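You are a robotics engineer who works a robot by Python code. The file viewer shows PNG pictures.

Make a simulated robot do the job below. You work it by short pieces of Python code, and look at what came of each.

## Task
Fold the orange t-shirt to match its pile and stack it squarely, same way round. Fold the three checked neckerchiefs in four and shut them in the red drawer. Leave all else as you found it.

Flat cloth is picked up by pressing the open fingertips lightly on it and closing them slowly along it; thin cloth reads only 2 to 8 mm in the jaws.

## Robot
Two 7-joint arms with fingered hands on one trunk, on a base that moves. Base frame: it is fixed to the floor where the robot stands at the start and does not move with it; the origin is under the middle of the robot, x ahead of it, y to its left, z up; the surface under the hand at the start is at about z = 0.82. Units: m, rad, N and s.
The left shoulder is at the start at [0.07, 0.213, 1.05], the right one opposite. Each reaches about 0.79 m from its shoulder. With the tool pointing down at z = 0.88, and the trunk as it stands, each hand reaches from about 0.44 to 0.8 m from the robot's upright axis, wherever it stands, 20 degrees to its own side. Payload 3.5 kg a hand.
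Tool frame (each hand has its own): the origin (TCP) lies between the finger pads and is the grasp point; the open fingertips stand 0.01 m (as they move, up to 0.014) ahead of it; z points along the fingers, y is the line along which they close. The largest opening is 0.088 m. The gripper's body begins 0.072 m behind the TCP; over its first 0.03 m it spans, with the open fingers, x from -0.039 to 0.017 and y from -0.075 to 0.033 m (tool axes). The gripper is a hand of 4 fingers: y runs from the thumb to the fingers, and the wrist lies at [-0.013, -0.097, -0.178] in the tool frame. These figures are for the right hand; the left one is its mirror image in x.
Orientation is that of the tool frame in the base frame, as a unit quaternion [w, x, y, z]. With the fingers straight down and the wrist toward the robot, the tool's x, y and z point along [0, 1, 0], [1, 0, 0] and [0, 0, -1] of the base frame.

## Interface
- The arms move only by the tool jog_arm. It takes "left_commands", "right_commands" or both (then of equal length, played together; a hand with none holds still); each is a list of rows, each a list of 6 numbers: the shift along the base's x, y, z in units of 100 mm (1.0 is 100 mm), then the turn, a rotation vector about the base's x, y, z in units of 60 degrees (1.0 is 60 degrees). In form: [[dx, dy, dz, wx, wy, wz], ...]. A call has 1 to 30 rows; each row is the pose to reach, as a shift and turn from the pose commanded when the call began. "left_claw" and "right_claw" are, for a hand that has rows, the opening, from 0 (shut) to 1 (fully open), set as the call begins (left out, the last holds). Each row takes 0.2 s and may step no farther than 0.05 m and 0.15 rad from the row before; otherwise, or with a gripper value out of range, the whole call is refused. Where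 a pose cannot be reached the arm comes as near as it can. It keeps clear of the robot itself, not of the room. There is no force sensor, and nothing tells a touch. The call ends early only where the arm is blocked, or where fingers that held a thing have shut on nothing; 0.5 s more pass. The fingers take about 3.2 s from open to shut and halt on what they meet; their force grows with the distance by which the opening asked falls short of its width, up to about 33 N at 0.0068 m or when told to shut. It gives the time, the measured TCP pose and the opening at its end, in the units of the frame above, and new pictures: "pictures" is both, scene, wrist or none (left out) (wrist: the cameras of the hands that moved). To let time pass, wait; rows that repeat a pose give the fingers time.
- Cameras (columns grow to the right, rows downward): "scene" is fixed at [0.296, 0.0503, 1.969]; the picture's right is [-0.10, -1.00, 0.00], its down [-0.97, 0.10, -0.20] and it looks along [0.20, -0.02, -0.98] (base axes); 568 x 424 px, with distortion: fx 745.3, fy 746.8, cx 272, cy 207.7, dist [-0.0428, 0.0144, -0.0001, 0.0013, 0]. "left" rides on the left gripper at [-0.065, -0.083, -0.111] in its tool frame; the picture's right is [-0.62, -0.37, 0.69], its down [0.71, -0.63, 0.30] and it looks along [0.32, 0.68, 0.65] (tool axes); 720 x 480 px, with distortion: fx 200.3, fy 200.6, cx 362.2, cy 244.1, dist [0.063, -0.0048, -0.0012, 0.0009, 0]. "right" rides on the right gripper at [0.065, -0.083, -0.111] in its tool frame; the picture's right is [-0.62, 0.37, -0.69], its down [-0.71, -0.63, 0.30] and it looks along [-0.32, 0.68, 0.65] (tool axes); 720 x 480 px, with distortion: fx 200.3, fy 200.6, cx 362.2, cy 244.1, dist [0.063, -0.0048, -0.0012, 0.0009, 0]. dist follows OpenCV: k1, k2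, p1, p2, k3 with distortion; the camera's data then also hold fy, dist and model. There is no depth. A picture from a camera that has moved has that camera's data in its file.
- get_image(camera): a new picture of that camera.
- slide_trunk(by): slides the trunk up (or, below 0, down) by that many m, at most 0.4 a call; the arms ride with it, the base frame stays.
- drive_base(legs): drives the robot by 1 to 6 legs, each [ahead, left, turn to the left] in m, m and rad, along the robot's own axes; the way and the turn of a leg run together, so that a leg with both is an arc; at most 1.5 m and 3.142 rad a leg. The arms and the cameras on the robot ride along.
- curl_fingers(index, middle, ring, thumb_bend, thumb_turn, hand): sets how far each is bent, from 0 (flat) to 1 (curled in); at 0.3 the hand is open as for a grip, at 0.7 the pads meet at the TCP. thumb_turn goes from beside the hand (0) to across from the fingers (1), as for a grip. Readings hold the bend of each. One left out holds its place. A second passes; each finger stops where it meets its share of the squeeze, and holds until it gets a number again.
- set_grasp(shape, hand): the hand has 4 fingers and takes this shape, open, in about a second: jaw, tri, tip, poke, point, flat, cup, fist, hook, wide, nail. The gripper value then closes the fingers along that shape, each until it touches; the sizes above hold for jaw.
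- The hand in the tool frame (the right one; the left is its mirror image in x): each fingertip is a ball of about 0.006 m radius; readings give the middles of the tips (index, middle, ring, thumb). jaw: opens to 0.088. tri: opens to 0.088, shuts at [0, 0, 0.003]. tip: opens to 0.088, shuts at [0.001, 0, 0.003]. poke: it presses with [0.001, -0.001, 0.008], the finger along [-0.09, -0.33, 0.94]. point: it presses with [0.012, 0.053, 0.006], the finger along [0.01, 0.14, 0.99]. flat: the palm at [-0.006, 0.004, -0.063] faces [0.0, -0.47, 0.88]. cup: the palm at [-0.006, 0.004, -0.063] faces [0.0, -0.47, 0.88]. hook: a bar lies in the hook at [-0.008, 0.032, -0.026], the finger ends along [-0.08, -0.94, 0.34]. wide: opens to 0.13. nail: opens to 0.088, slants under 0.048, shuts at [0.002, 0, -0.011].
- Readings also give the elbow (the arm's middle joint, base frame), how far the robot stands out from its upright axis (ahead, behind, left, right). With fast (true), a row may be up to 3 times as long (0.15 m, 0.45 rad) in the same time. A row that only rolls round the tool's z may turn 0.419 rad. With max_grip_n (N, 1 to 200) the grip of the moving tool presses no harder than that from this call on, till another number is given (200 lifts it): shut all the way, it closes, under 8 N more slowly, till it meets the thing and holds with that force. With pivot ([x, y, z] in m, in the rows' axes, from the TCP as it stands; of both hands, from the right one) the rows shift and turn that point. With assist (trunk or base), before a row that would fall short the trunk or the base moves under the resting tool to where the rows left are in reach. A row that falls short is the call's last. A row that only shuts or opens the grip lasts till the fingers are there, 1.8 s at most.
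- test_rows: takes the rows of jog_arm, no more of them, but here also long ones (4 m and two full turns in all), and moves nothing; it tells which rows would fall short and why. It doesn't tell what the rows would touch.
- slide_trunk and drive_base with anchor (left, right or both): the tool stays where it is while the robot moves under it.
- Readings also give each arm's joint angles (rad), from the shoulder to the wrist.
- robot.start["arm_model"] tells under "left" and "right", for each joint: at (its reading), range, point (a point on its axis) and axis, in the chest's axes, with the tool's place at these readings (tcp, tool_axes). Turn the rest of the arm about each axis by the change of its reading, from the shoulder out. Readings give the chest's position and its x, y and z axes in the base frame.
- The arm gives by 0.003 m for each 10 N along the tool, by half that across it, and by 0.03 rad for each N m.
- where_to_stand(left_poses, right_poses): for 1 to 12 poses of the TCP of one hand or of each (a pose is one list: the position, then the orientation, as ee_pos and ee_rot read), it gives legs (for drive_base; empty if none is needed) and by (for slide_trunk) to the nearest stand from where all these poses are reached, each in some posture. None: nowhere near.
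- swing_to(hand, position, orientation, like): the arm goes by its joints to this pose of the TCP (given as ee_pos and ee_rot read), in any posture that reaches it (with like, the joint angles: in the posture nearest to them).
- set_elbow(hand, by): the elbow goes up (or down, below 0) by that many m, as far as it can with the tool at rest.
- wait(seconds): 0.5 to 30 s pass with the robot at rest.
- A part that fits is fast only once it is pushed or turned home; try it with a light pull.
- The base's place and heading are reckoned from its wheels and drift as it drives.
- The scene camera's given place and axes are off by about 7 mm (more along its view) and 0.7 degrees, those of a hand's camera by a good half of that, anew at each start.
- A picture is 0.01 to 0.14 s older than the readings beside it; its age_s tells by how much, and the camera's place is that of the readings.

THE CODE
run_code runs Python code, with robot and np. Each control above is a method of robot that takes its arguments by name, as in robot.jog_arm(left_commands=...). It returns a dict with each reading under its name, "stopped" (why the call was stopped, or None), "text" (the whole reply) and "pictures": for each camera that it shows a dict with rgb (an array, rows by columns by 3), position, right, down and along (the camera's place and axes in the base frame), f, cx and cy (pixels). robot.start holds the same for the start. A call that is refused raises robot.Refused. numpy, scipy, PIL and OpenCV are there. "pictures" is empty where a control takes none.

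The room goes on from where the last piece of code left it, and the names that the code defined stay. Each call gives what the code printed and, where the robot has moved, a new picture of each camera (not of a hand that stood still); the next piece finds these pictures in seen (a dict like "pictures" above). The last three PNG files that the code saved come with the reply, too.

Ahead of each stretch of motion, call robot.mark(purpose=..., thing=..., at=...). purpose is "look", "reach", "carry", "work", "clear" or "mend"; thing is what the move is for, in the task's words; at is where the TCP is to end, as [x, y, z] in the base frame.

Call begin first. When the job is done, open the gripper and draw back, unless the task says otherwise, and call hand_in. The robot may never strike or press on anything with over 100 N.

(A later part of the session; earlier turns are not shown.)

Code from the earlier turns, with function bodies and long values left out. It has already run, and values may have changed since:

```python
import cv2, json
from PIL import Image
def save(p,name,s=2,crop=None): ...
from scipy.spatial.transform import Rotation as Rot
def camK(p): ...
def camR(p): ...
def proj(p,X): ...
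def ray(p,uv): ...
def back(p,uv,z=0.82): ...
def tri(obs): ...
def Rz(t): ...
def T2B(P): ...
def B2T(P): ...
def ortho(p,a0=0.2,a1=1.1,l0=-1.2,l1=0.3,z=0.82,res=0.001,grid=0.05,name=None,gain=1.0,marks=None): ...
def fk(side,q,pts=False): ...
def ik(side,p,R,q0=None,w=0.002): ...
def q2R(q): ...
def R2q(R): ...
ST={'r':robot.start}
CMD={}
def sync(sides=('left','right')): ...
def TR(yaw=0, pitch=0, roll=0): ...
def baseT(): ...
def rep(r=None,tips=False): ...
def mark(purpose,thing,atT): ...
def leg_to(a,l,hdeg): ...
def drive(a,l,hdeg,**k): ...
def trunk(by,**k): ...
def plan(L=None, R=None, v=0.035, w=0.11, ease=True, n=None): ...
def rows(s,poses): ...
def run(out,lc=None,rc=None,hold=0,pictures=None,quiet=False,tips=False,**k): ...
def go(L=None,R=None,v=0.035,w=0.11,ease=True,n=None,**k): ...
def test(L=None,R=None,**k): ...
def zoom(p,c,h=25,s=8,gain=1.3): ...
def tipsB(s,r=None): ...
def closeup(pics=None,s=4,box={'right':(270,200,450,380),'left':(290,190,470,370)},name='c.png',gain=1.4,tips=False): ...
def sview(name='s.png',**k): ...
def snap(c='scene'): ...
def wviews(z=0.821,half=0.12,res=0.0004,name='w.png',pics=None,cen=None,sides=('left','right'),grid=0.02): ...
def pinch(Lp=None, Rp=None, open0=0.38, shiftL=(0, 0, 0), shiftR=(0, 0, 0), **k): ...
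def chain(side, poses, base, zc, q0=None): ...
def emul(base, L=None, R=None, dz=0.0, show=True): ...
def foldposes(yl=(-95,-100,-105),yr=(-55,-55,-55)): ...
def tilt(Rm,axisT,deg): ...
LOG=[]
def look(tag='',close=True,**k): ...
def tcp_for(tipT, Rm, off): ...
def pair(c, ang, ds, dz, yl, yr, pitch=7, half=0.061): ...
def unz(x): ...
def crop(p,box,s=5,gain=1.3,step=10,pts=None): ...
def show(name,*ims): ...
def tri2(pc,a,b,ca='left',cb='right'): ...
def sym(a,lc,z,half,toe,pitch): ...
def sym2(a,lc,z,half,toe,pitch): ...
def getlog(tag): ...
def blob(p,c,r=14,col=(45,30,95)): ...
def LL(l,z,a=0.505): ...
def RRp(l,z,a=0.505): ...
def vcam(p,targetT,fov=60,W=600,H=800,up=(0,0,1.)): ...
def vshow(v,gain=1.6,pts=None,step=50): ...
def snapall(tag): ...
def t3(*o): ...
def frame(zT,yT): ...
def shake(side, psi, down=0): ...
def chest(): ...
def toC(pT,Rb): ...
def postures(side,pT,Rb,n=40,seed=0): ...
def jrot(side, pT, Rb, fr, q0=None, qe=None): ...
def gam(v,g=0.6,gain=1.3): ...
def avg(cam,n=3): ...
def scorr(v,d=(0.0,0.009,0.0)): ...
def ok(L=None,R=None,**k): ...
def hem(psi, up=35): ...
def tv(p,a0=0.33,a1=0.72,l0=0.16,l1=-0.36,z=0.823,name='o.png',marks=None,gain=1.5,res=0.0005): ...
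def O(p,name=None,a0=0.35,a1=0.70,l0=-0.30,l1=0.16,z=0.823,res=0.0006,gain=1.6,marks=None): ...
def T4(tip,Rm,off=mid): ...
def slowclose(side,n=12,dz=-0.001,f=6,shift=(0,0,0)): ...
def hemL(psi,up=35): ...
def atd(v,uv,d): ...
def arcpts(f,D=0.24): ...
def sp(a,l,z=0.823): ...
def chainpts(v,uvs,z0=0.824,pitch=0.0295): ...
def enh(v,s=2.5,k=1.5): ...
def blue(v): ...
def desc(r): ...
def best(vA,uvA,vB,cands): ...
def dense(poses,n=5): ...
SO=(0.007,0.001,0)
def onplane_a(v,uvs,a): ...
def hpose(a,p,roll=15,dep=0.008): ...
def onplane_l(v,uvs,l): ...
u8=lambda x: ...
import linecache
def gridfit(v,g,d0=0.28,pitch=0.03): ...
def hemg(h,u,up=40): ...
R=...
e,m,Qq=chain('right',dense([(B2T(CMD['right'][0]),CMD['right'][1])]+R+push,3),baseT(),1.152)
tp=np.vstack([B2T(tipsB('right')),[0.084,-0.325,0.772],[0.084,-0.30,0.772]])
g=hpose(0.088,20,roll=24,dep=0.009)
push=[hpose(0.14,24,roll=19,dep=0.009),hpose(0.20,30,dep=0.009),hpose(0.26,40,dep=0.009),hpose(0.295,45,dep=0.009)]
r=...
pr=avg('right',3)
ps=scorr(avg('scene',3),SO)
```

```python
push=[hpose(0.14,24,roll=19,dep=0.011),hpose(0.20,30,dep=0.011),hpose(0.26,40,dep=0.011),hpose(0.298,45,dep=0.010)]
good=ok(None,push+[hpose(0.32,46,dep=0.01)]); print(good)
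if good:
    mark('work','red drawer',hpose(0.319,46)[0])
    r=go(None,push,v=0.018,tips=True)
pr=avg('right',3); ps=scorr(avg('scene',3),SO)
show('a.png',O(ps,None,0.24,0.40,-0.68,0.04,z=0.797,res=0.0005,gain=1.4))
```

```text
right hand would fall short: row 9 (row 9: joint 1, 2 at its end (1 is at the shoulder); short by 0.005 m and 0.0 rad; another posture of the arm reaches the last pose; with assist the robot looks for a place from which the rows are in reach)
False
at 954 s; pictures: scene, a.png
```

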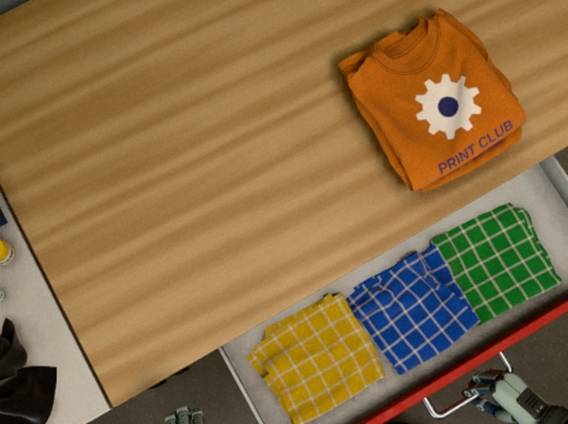

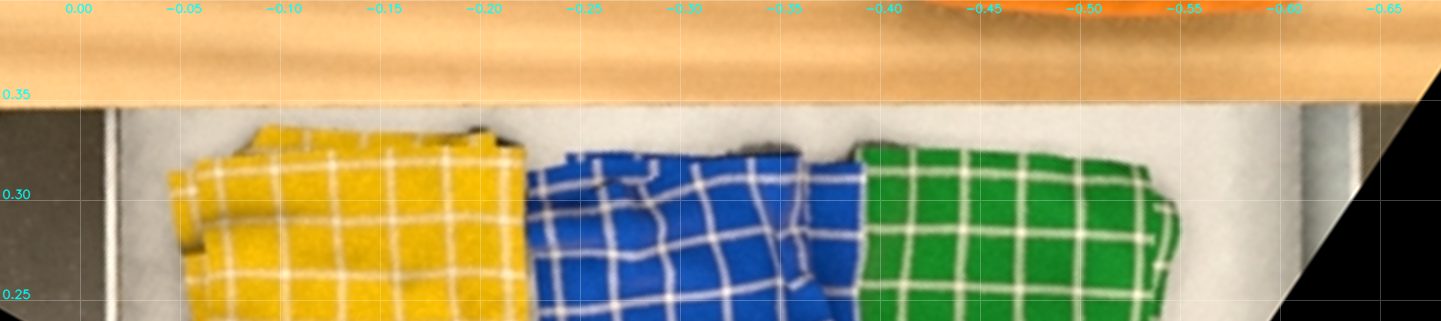

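```python
print(B2T(ST['r']['right_elbow']) if 'right_elbow' in ST['r'] else [k for k in ST['r'] if 'elbow' in k])
cur=(B2T(CMD['right'][0]),CMD['right'][1])
for name,ps_ in dict(A=[(0.14,12,18),(0.20,12,15),(0.26,24,15),(0.298,40,15),(0.32,45,15)],B=[(0.14,8,15),(0.21,8,12),(0.265,22,12),(0.298,38,12),(0.32,44,12)],C=[(0.14,16,24),(0.20,18,24),(0.26,28,22),(0.298,40,20),(0.32,45,20)],D=[(0.14,14,12),(0.20,14,5),(0.26,26,3),(0.298,40,3),(0.32,45,3)]).items():
    P_=[hpose(a_,p_,roll=r_,dep=0.011) for a_,p_,r_ in ps_]
    e,m,Qq=chain('right',dense([cur]+P_,4),baseT(),1.152); print(name,ok(None,P_),round(e,4),round(m,2),Qq[[8,-1]].round(2).tolist())
```

```text
[-0.202  -0.5786  1.054 ]
right hand would fall short: row 11 (row 11: joint 1, 2 at its end (1 is at the shoulder); short by 0.005 m and 0.017 rad; another posture of the arm reaches the last pose; with assist the robot looks for a place from which the rows are in reach)
A False 0.0088 0.02 [[2.84, 2.11, -0.44, 2.16, -0.04, 0.58, -1.94], [2.95, 2.55, -0.34, 1.74, -0.2, -0.0, -2.44]]
right hand would fall short: row 13 (row 13: joint 1, 2 at its end (1 is at the shoulder); short by 0.006 m and 0.017 rad; another posture of the arm reaches the last pose; with assist the robot looks for a place from which the rows are in reach)
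B False 0.0095 0.02 [[2.94, 2.13, -0.45, 2.16, 0.1, 0.7, -1.87], [2.95, 2.55, -0.37, 1.77, -0.24, 0.06, -2.48]]
right hand would fall short: row 10 (row 10: joint 1, 2 at its end (1 is at the shoulder); short by 0.005 m and 0.017 rad; another posture of the arm reaches the last pose; with assist the robot looks for a place from which the rows are in reach)
C False 0.0089 0.02 [[2.77, 2.1, -0.43, 2.08, -0.13, 0.3, -1.91], [2.95, 2.55, -0.29, 1.71, -0.1, -0.08, -2.38]]
right hand would fall short: row 10, 11 (row 10: joint 1, 2 at its end (1 is at the shoulder); short by 0.009 m and 0.035 rad; another posture of the arm reaches the last pose; with assist the robot looks for a place from which the rows are in reach)
D False 0.0177 0.02 [[2.83, 2.26, -0.49, 2.2, -0.28, 0.77, -2.35], [2.95, 2.55, -0.46, 1.81, -0.42, 0.14, -2.61]]
at 954 s; pictures: scene
```

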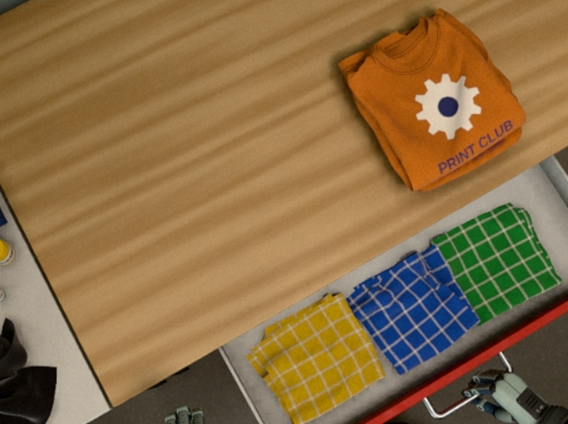

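```python
r=ST['r']; q=np.array(r['right_joint angles']); Rc=np.array(r['chest axes']).T; oc=np.array(r['chest position'])
p0,R0=fk('right',q)
def elb(q): return B2T(Rc@fk('right',q,True)[2][3]+oc)
print('shoulder',B2T(Rc@fk('right',q,True)[2][1]+oc),'elbow',elb(q))
def nullv(q):
    J=np.zeros((6,7)); t,Rt=fk('right',q)
    for i in range(7):
        d=q.copy(); d[i]+=1e-5; t2,R2=fk('right',d); J[:,i]=np.r_[t2-t,Rot.from_matrix(R2@Rt.T).as_rotvec()]/1e-5
    return np.linalg.svd(J)[2][-1]
P_=[hpose(a_,p_,roll=r_,dep=0.011) for a_,p_,r_ in [(0.14,24,19),(0.20,30,15),(0.26,40,15),(0.298,45,15),(0.32,46,15)]]
for sg in (1,-1):
    qq=q.copy(); n=nullv(qq); n*=sg*np.sign(elb(qq+0.01*n)[2]-elb(qq)[2])
    for i in range(41):
        if i%8==0 and (i or sg==1):
            e,m,Qq=chain('right',dense([cur]+P_,4),baseT(),1.152,qq); print(sg,elb(qq).round(3),qq.round(2),'->',round(e,4),round(m,2),Qq[-1].round(2))
        n2=nullv(qq); n=n2*np.sign(n2@n); qq,_=ik('right',p0,R0,qq+0.06*n)
```

```text
shoulder [-0.1164 -0.3135  1.1518] elbow [-0.2018 -0.5799  1.0537]
1 [-0.202 -0.58   1.054] [ 2.22  1.98 -0.41  2.27 -0.57  0.13 -2.12] -> 0.0092 0.02 [ 2.95  2.55 -0.35  1.73 -0.21 -0.03 -2.44]
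1 [-0.164 -0.591  1.06 ] [ 2.46  1.85 -0.75  2.26 -0.75  0.14 -2.09] -> 0.0092 0.02 [ 2.95  2.55 -0.35  1.73 -0.21 -0.03 -2.44]
1 [-0.139 -0.595  1.062] [ 2.75  1.8  -1.11  2.26 -0.86  0.16 -2.07] -> 0.0092 0.02 [ 2.95  2.55 -0.35  1.73 -0.21 -0.03 -2.44]
1 [-0.127 -0.596  1.063] [ 2.95  1.78 -1.34  2.26 -0.91  0.17 -2.06] -> 0.0092 0.02 [ 2.95  2.55 -0.35  1.73 -0.21 -0.03 -2.44]
1 [-0.127 -0.596  1.063] [ 2.95  1.78 -1.34  2.26 -0.91  0.17 -2.06] -> 0.0092 0.02 [ 2.95  2.55 -0.35  1.73 -0.21 -0.03 -2.44]
1 [-0.127 -0.596  1.063] [ 2.95  1.78 -1.34  2.26 -0.91  0.17 -2.06] -> 0.0092 0.02 [ 2.95  2.55 -0.35  1.73 -0.21 -0.03 -2.44]
-1 [-0.254 -0.55   1.038] [ 2.1   2.2  -0.12  2.28 -0.29  0.11 -2.18] -> 0.0092 0.02 [ 2.95  2.55 -0.35  1.73 -0.21 -0.03 -2.44]
-1 [-0.3   -0.501  1.013] [ 2.09  2.46  0.1   2.28  0.04  0.1  -2.24] -> 0.0092 0.02 [ 2.95  2.55 -0.35  1.73 -0.21 -0.03 -2.44]
-1 [-0.31  -0.483  1.004] [ 2.11  2.55  0.15  2.28  0.14  0.1  -2.26] -> 0.0092 0.02 [ 2.95  2.55 -0.35  1.73 -0.21 -0.03 -2.44]
-1 [-0.31  -0.483  1.004] [ 2.11  2.55  0.15  2.28  0.14  0.1  -2.26] -> 0.0092 0.02 [ 2.95  2.55 -0.35  1.73 -0.21 -0.03 -2.44]
-1 [-0.31  -0.483  1.004] [ 2.11  2.55  0.15  2.28  0.14  0.1  -2.26] -> 0.0092 0.02 [ 2.95  2.55 -0.35  1.73 -0.21 -0.03 -2.44]
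at 954 s; pictures: none, as the robot has not moved
```

```python
push=[hpose(0.13,28,roll=20,dep=0.011),hpose(0.175,37,roll=17,dep=0.011),hpose(0.215,45,dep=0.010)]
good=ok(None,push+[hpose(0.25,46,dep=0.01)]); print(good)
if good:
    mark('work','red drawer',hpose(0.319,46)[0])
    r=go(None,push,v=0.018,tips=True)
    ps=scorr(avg('scene',3),SO)
    show('a.png',O(ps,None,0.14,0.40,-0.68,0.04,z=0.785,res=0.0005,gain=1.4))
```

```text
True
t=956.5 stopped=None base [-0.1828 -0.0982 -0.0396] chest z 1.1519
  left [0.2464 0.0495 0.9394] err [ 0.0014 -0.0005 -0.0006] rerr [-0.006  0.002  0.   ] w 0.0533 q [2.334, 0.707, 0.649, 2.473, 0.628, 0.689, -0.398]
     bend [0.46, 0.46, 0.46, 0.46, 0.99] tipsT [[0.2764, 0.0366, 0.9419], [0.2811, 0.0505, 0.9429], [0.2834, 0.0637, 0.9448], [0.2144, 0.0589, 0.9303]]
  right [ 0.2224 -0.3259  0.7611] err [ 0.0004 -0.0009 -0.0038] rerr [0.003 0.007 0.001] w 0.0021 q [2.683, 2.368, -0.506, 1.943, -0.539, -0.066, -2.429]
     bend [0.71, 0.73, 0.72, 0.66, 1.0] tipsT [[0.2236, -0.3198, 0.7612], [0.2242, -0.3348, 0.7596], [0.2265, -0.3484, 0.7567], [0.2172, -0.3256, 0.7543]]
at 957 s; pictures: scene, right, a.png
```

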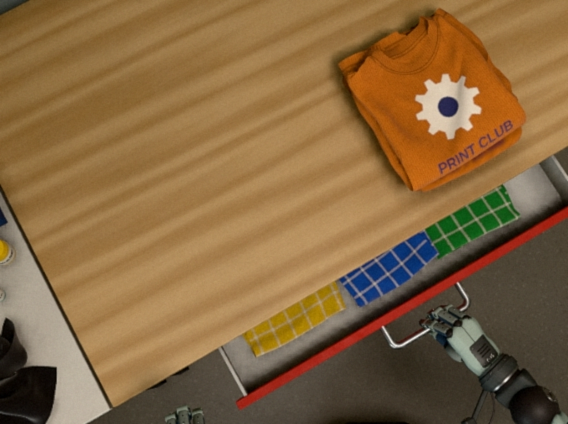

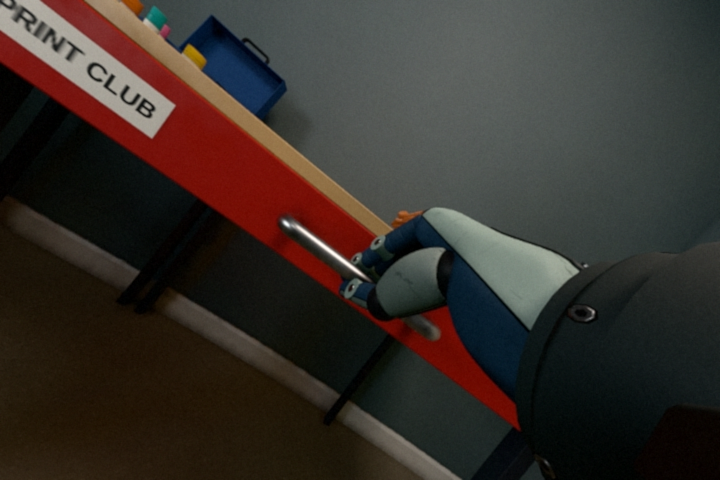

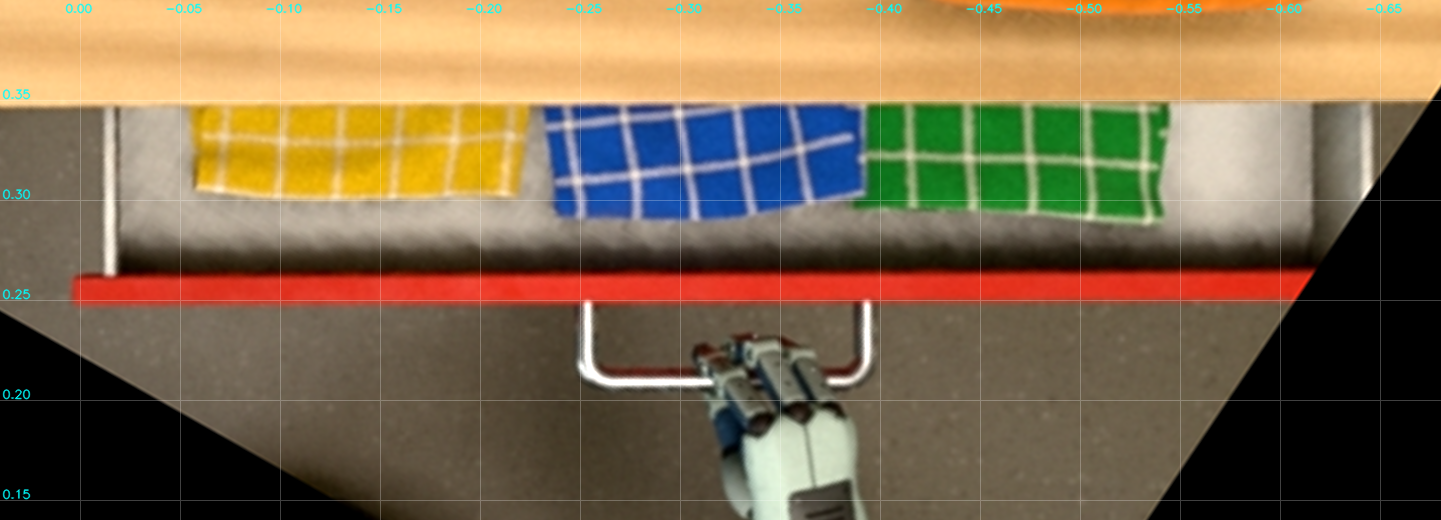

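```python
b=baseT(); mark('work','red drawer',(0.302,-0.326,0.761))
r=drive(b[0]+0.08,b[1],b[2])
ps=scorr(avg('scene',4),SO); p0s=scorr(robot.start['pictures']['scene'],SO)
k=dict(a0=0.24,a1=0.40,l0=-0.52,l1=-0.12,z=0.772,res=0.0004,gain=1.5)
show('a.png',O(ps,None,**k),O(p0s,None,**k))
```

```text
t=959.9 stopped=None base [-0.105  -0.099  -0.2115] chest z 1.1519
  left [0.3262 0.0497 0.9399] err [0. 0. 0.] rerr [0. 0. 0.] w 0.0533 q [2.335, 0.707, 0.648, 2.475, 0.63, 0.691, -0.394]
  right [ 0.3041 -0.3261  0.7603] err [0. 0. 0.] rerr [0. 0. 0.] w 0.0015 q [2.684, 2.37, -0.506, 1.937, -0.541, -0.068, -2.431]
at 960 s; pictures: scene, right, left, a.png
```

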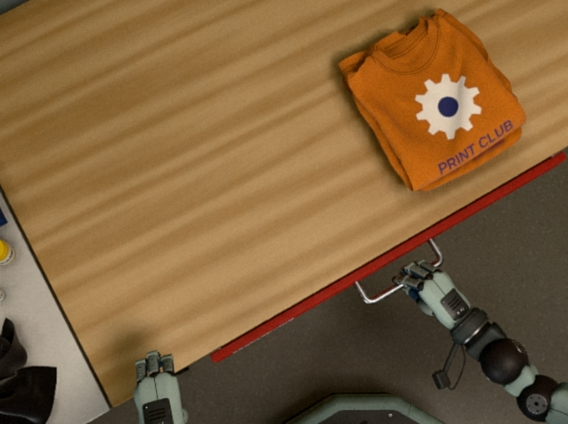

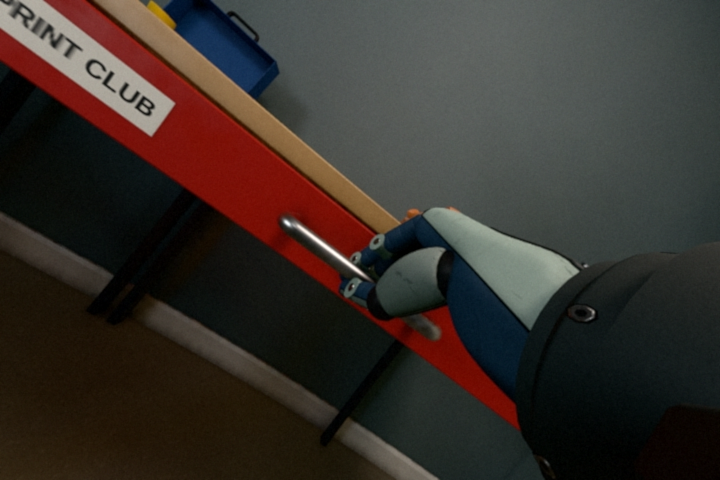

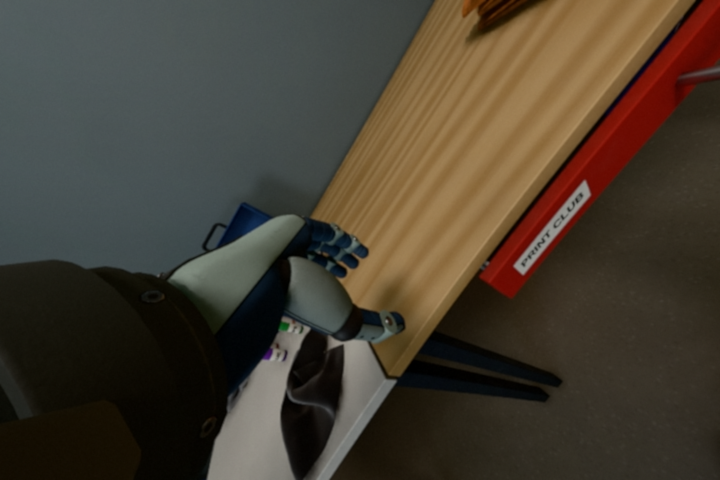

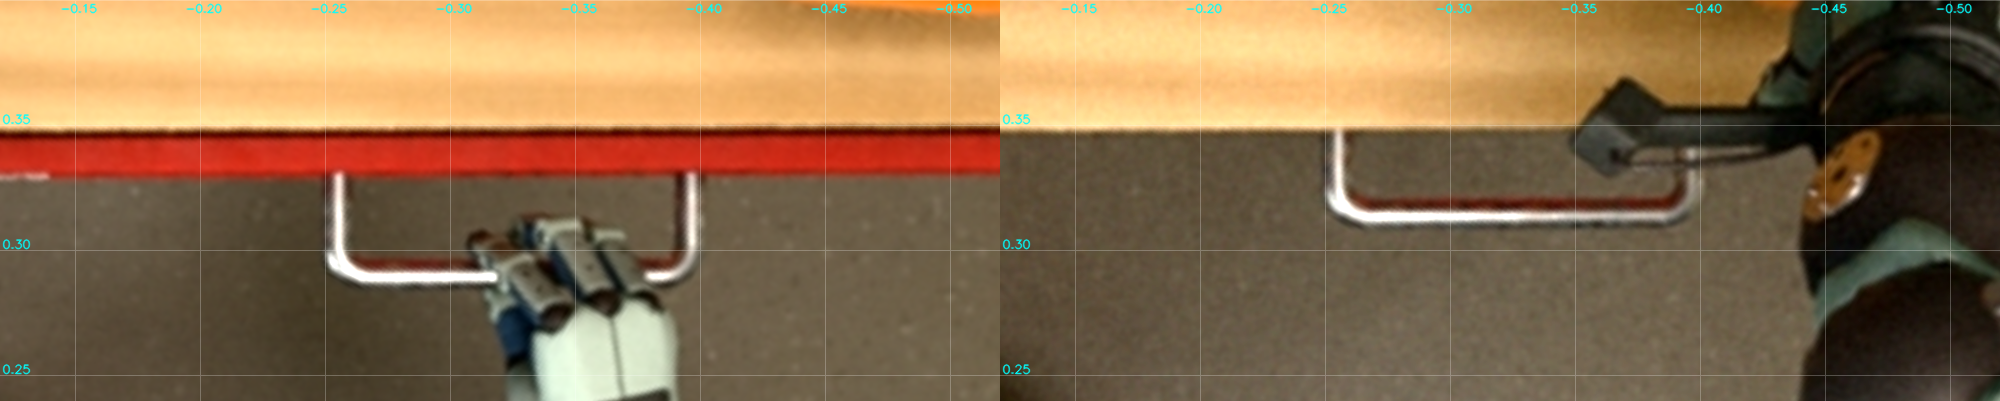

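```python
p=B2T(CMD['right'][0]); Rm=CMD['right'][1]
R=[(p+[0.0275,0,-0.002],Rm)]
good=ok(None,R); print(good)
if good:
    mark('work','red drawer',R[-1][0])
    r=go(None,R,v=0.009,tips=True)
ps=scorr(avg('scene',4),SO)
show('a.png',O(ps,None,**k),O(p0s,None,**k))
```

```text
True
t=960.9 stopped=None base [-0.1053 -0.099  -0.2115] chest z 1.1519
  left [0.3263 0.0502 0.9395] err [ 0.      0.0005 -0.0004] rerr [0. 0. 0.] w 0.0533 q [2.332, 0.707, 0.649, 2.471, 0.628, 0.689, -0.398]
     bend [0.46, 0.46, 0.46, 0.46, 0.99] tipsT [[0.3563, 0.0373, 0.942], [0.361, 0.0512, 0.943], [0.3633, 0.0644, 0.9449], [0.2943, 0.0596, 0.9304]]
  right [ 0.3301 -0.3254  0.7574] err [-0.0015  0.0007 -0.0009] rerr [ 0.004 -0.002  0.005] w 0.0004 q [2.78, 2.395, -0.513, 1.873, -0.489, -0.051, -2.403]
     bend [0.71, 0.73, 0.72, 0.68, 1.0] tipsT [[0.332, -0.3193, 0.7564], [0.331, -0.3338, 0.7545], [0.3329, -0.3478, 0.7526], [0.3269, -0.3252, 0.7528]]
at 961 s; pictures: scene, right, a.png
```

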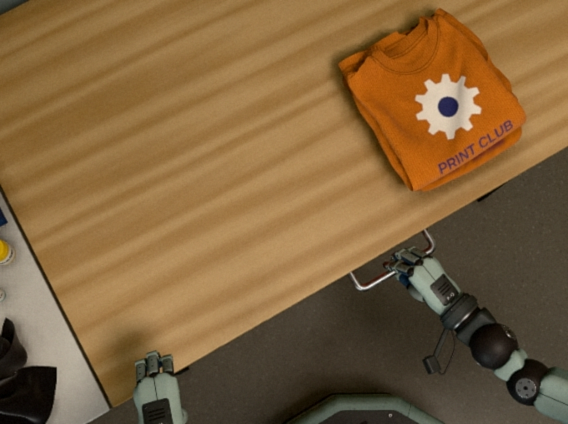

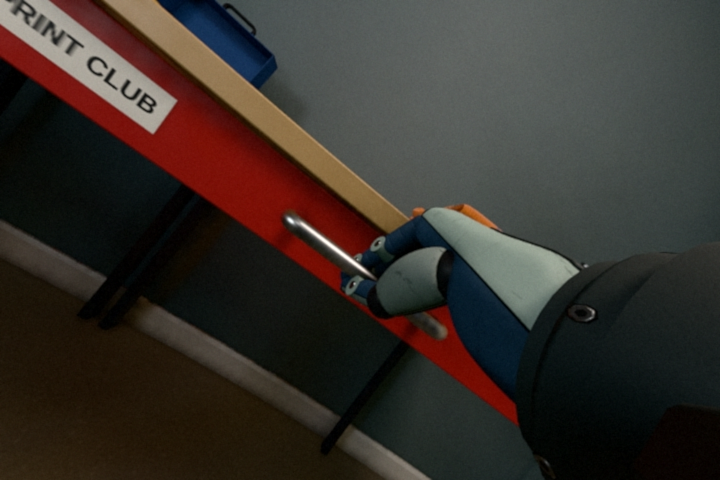

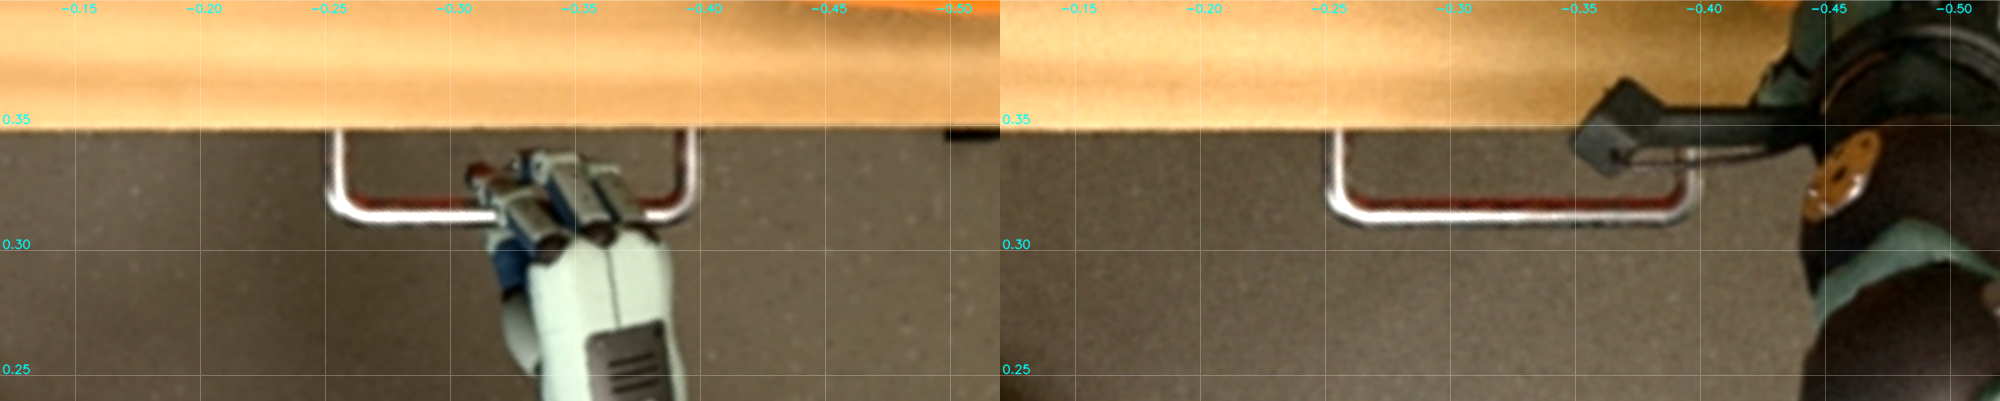

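```python
p=B2T(CMD['right'][0]); Rm=CMD['right'][1]; zz=B2T(TR(0,45,0)[:,2])
R0=[(p-0.004*zz,Rm)]
R1=[(p-0.05*zz,Rm)]
R2=[(np.array([0.255,-0.345,0.825]),TR(0,42,18)),(np.array([0.215,-0.365,0.845]),TR(0,38,20))]
pLc=B2T(CMD['left'][0]); L2=[(np.array([0.305,0.075,0.955]),TR(-15,8)),(np.array([0.285,0.11,0.97]),TR(-15,5))]
g1=ok(None,R0+R1+R2); g2=ok(L2); print(g1,g2)
if g1:
    mark('clear','red drawer',R2[-1][0])
    r=go(None,R0,n=5,ease=False,rc=0.3,quiet=True)
    r=go(None,R1,v=0.018,quiet=True)
    r=go(L2 if g2 else None,R2,v=0.02,lc=1.0,rc=1.0,hold=3,tips=True)
ps=scorr(avg('scene',4),SO)
show('a.png',O(ps,None,**k),O(p0s,None,**k))
show('b.png',u8(cv2.resize(ps['rgb'],None,fx=1.7,fy=1.7,interpolation=cv2.INTER_CUBIC)*1.2),u8(cv2.resize(p0s['rgb'].astype(np.float32),None,fx=1.7,fy=1.7,interpolation=cv2.INTER_CUBIC)*1.2))
```

```text
left hand would fall short: row 1, 2, 3 (row 1: joint 4 at its end (1 is at the shoulder); short by 0.004 m and 0.0 rad; the last pose is in reach with the trunk moved by 0.1 m; with assist the robot looks for a place from which the rows are in reach)
True False
t=966.6 stopped=None base [-0.1053 -0.099  -0.2115] chest z 1.1513
  left [0.326  0.0509 0.9397] err [-0.0002  0.0012 -0.0002] rerr [0. 0. 0.] w 0.0533 q [2.335, 0.707, 0.649, 2.471, 0.63, 0.688, -0.396]
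     bend [0.46, 0.46, 0.46, 0.46, 0.99] tipsT [[0.3561, 0.038, 0.9422], [0.3607, 0.0519, 0.9432], [0.363, 0.065, 0.9451], [0.294, 0.0603, 0.9306]]
  right [ 0.2145 -0.3641  0.8452] err [-0.0005  0.0009  0.0002] rerr [-0.002 -0.001  0.004] w 0.0878 q [1.979, 1.852, -0.194, 2.349, -0.871, -0.035, -2.206]
     bend [0.3, 0.3, 0.3, 0.33, 0.98] tipsT [[0.2524, -0.3579, 0.8755], [0.2579, -0.3714, 0.8706], [0.2592, -0.387, 0.8695], [0.1754, -0.3637, 0.8136]]
at 967 s; pictures: scene, right, a.png, b.png
```

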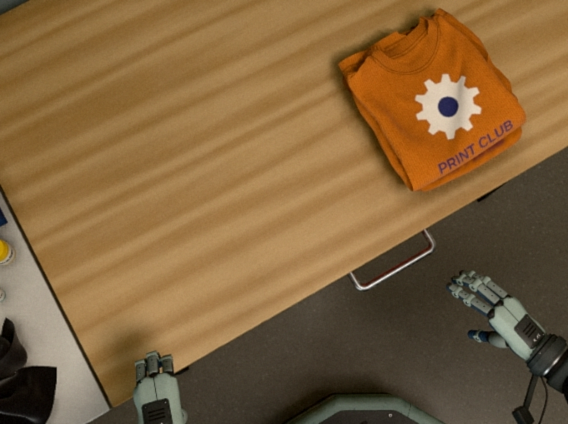

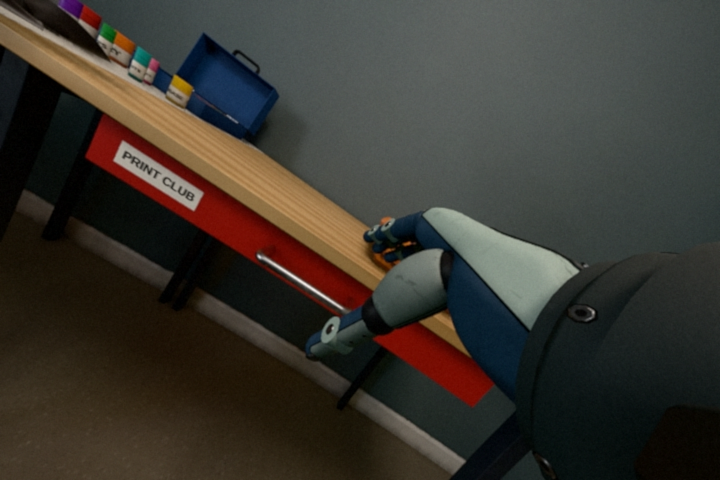

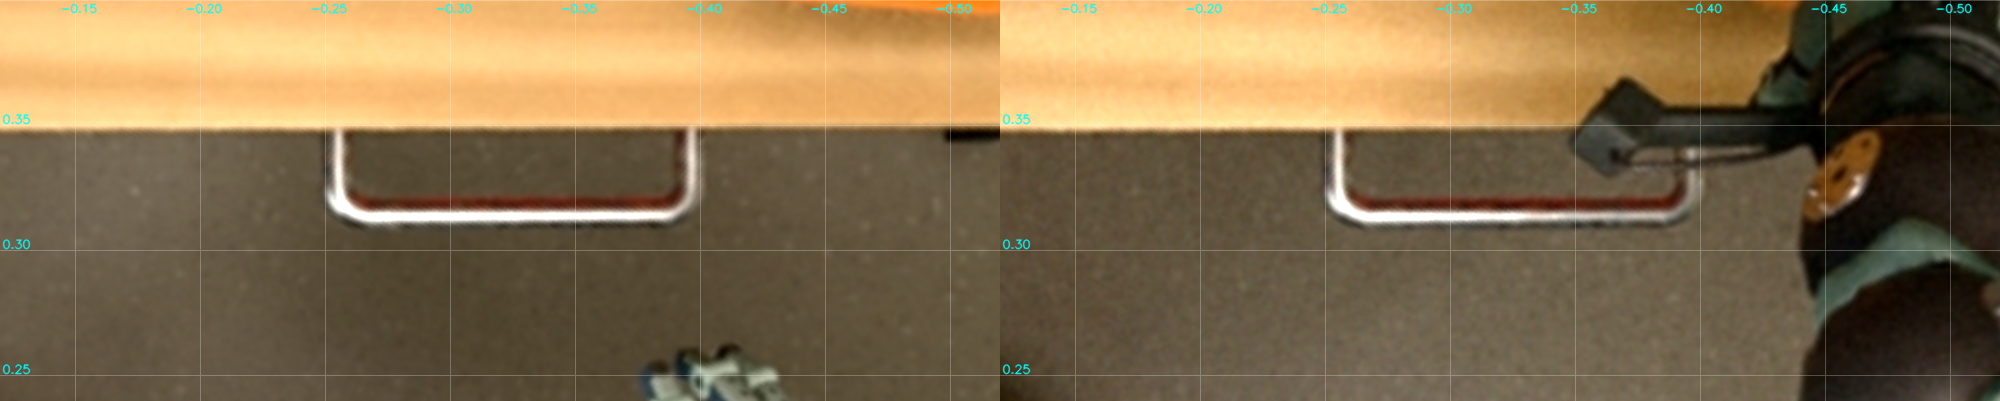

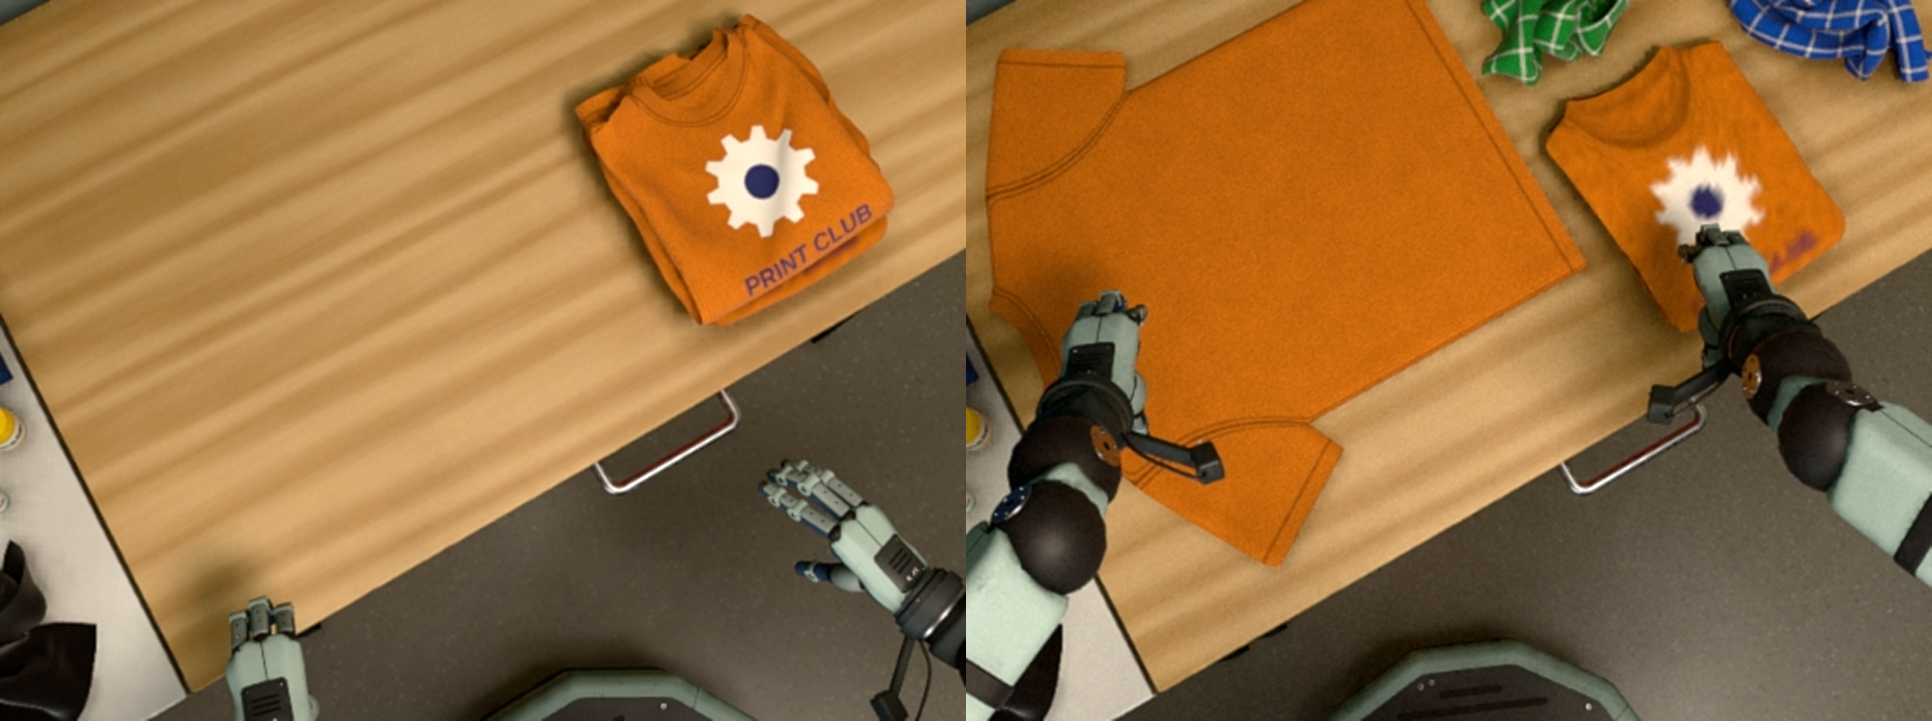

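```python
b=baseT(); mark('clear','red drawer',(0.125,-0.364,0.845))
r=drive(b[0]-0.09,b[1],b[2])
ps=scorr(avg('scene',4),SO); pl=avg('left',2); pr=avg('right',2)
show('a.png',O(ps,None,**k),O(p0s,None,**k))
```

```text
t=968.3 stopped=None base [-0.199  -0.1018  0.0177] chest z 1.1513
  left [0.237  0.0496 0.9395] err [0. 0. 0.] rerr [0. 0. 0.] w 0.0533 q [2.334, 0.707, 0.649, 2.468, 0.628, 0.686, -0.398]
  right [ 0.1248 -0.3651  0.8452] err [0. 0. 0.] rerr [0. 0. 0.] w 0.0878 q [1.981, 1.852, -0.194, 2.349, -0.869, -0.033, -2.206]
at 968 s; pictures: scene, right, left, a.png
```

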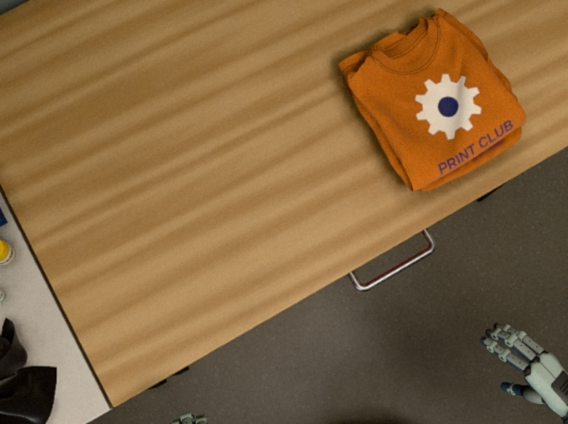

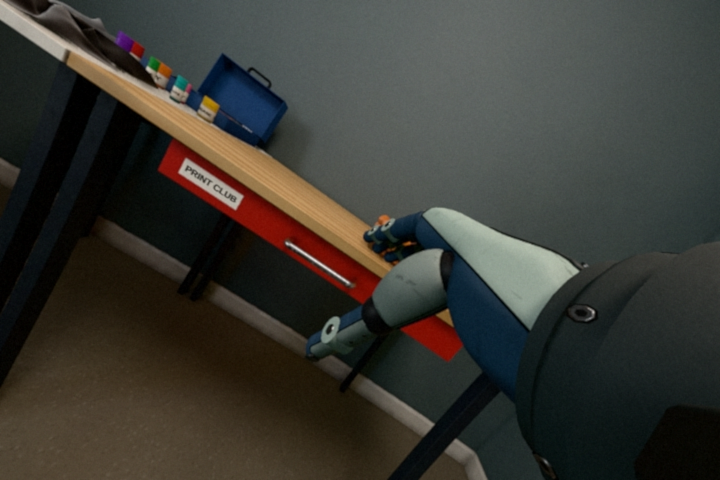

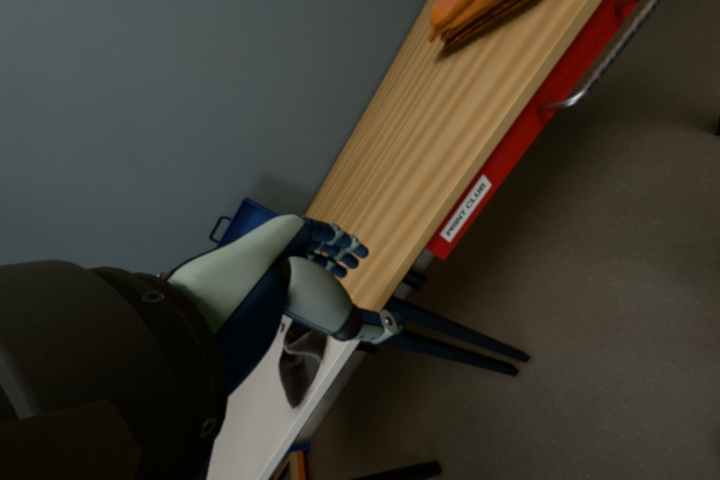

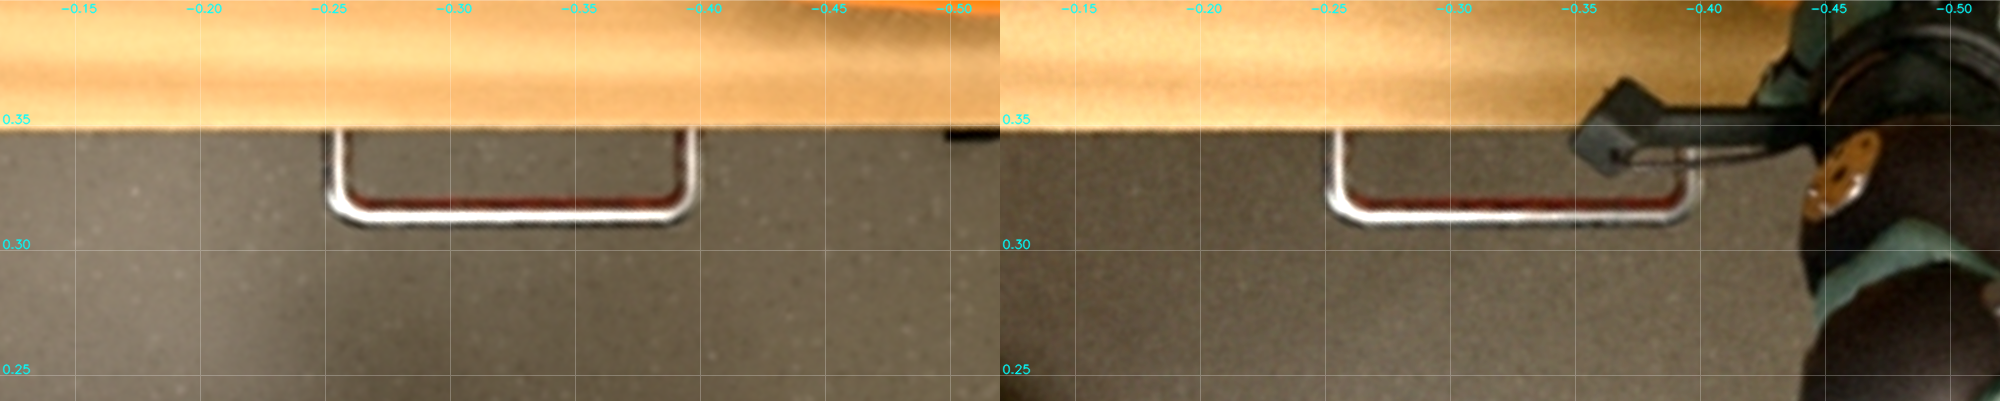

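Request:
hand_in()

```text
Handed in.
```

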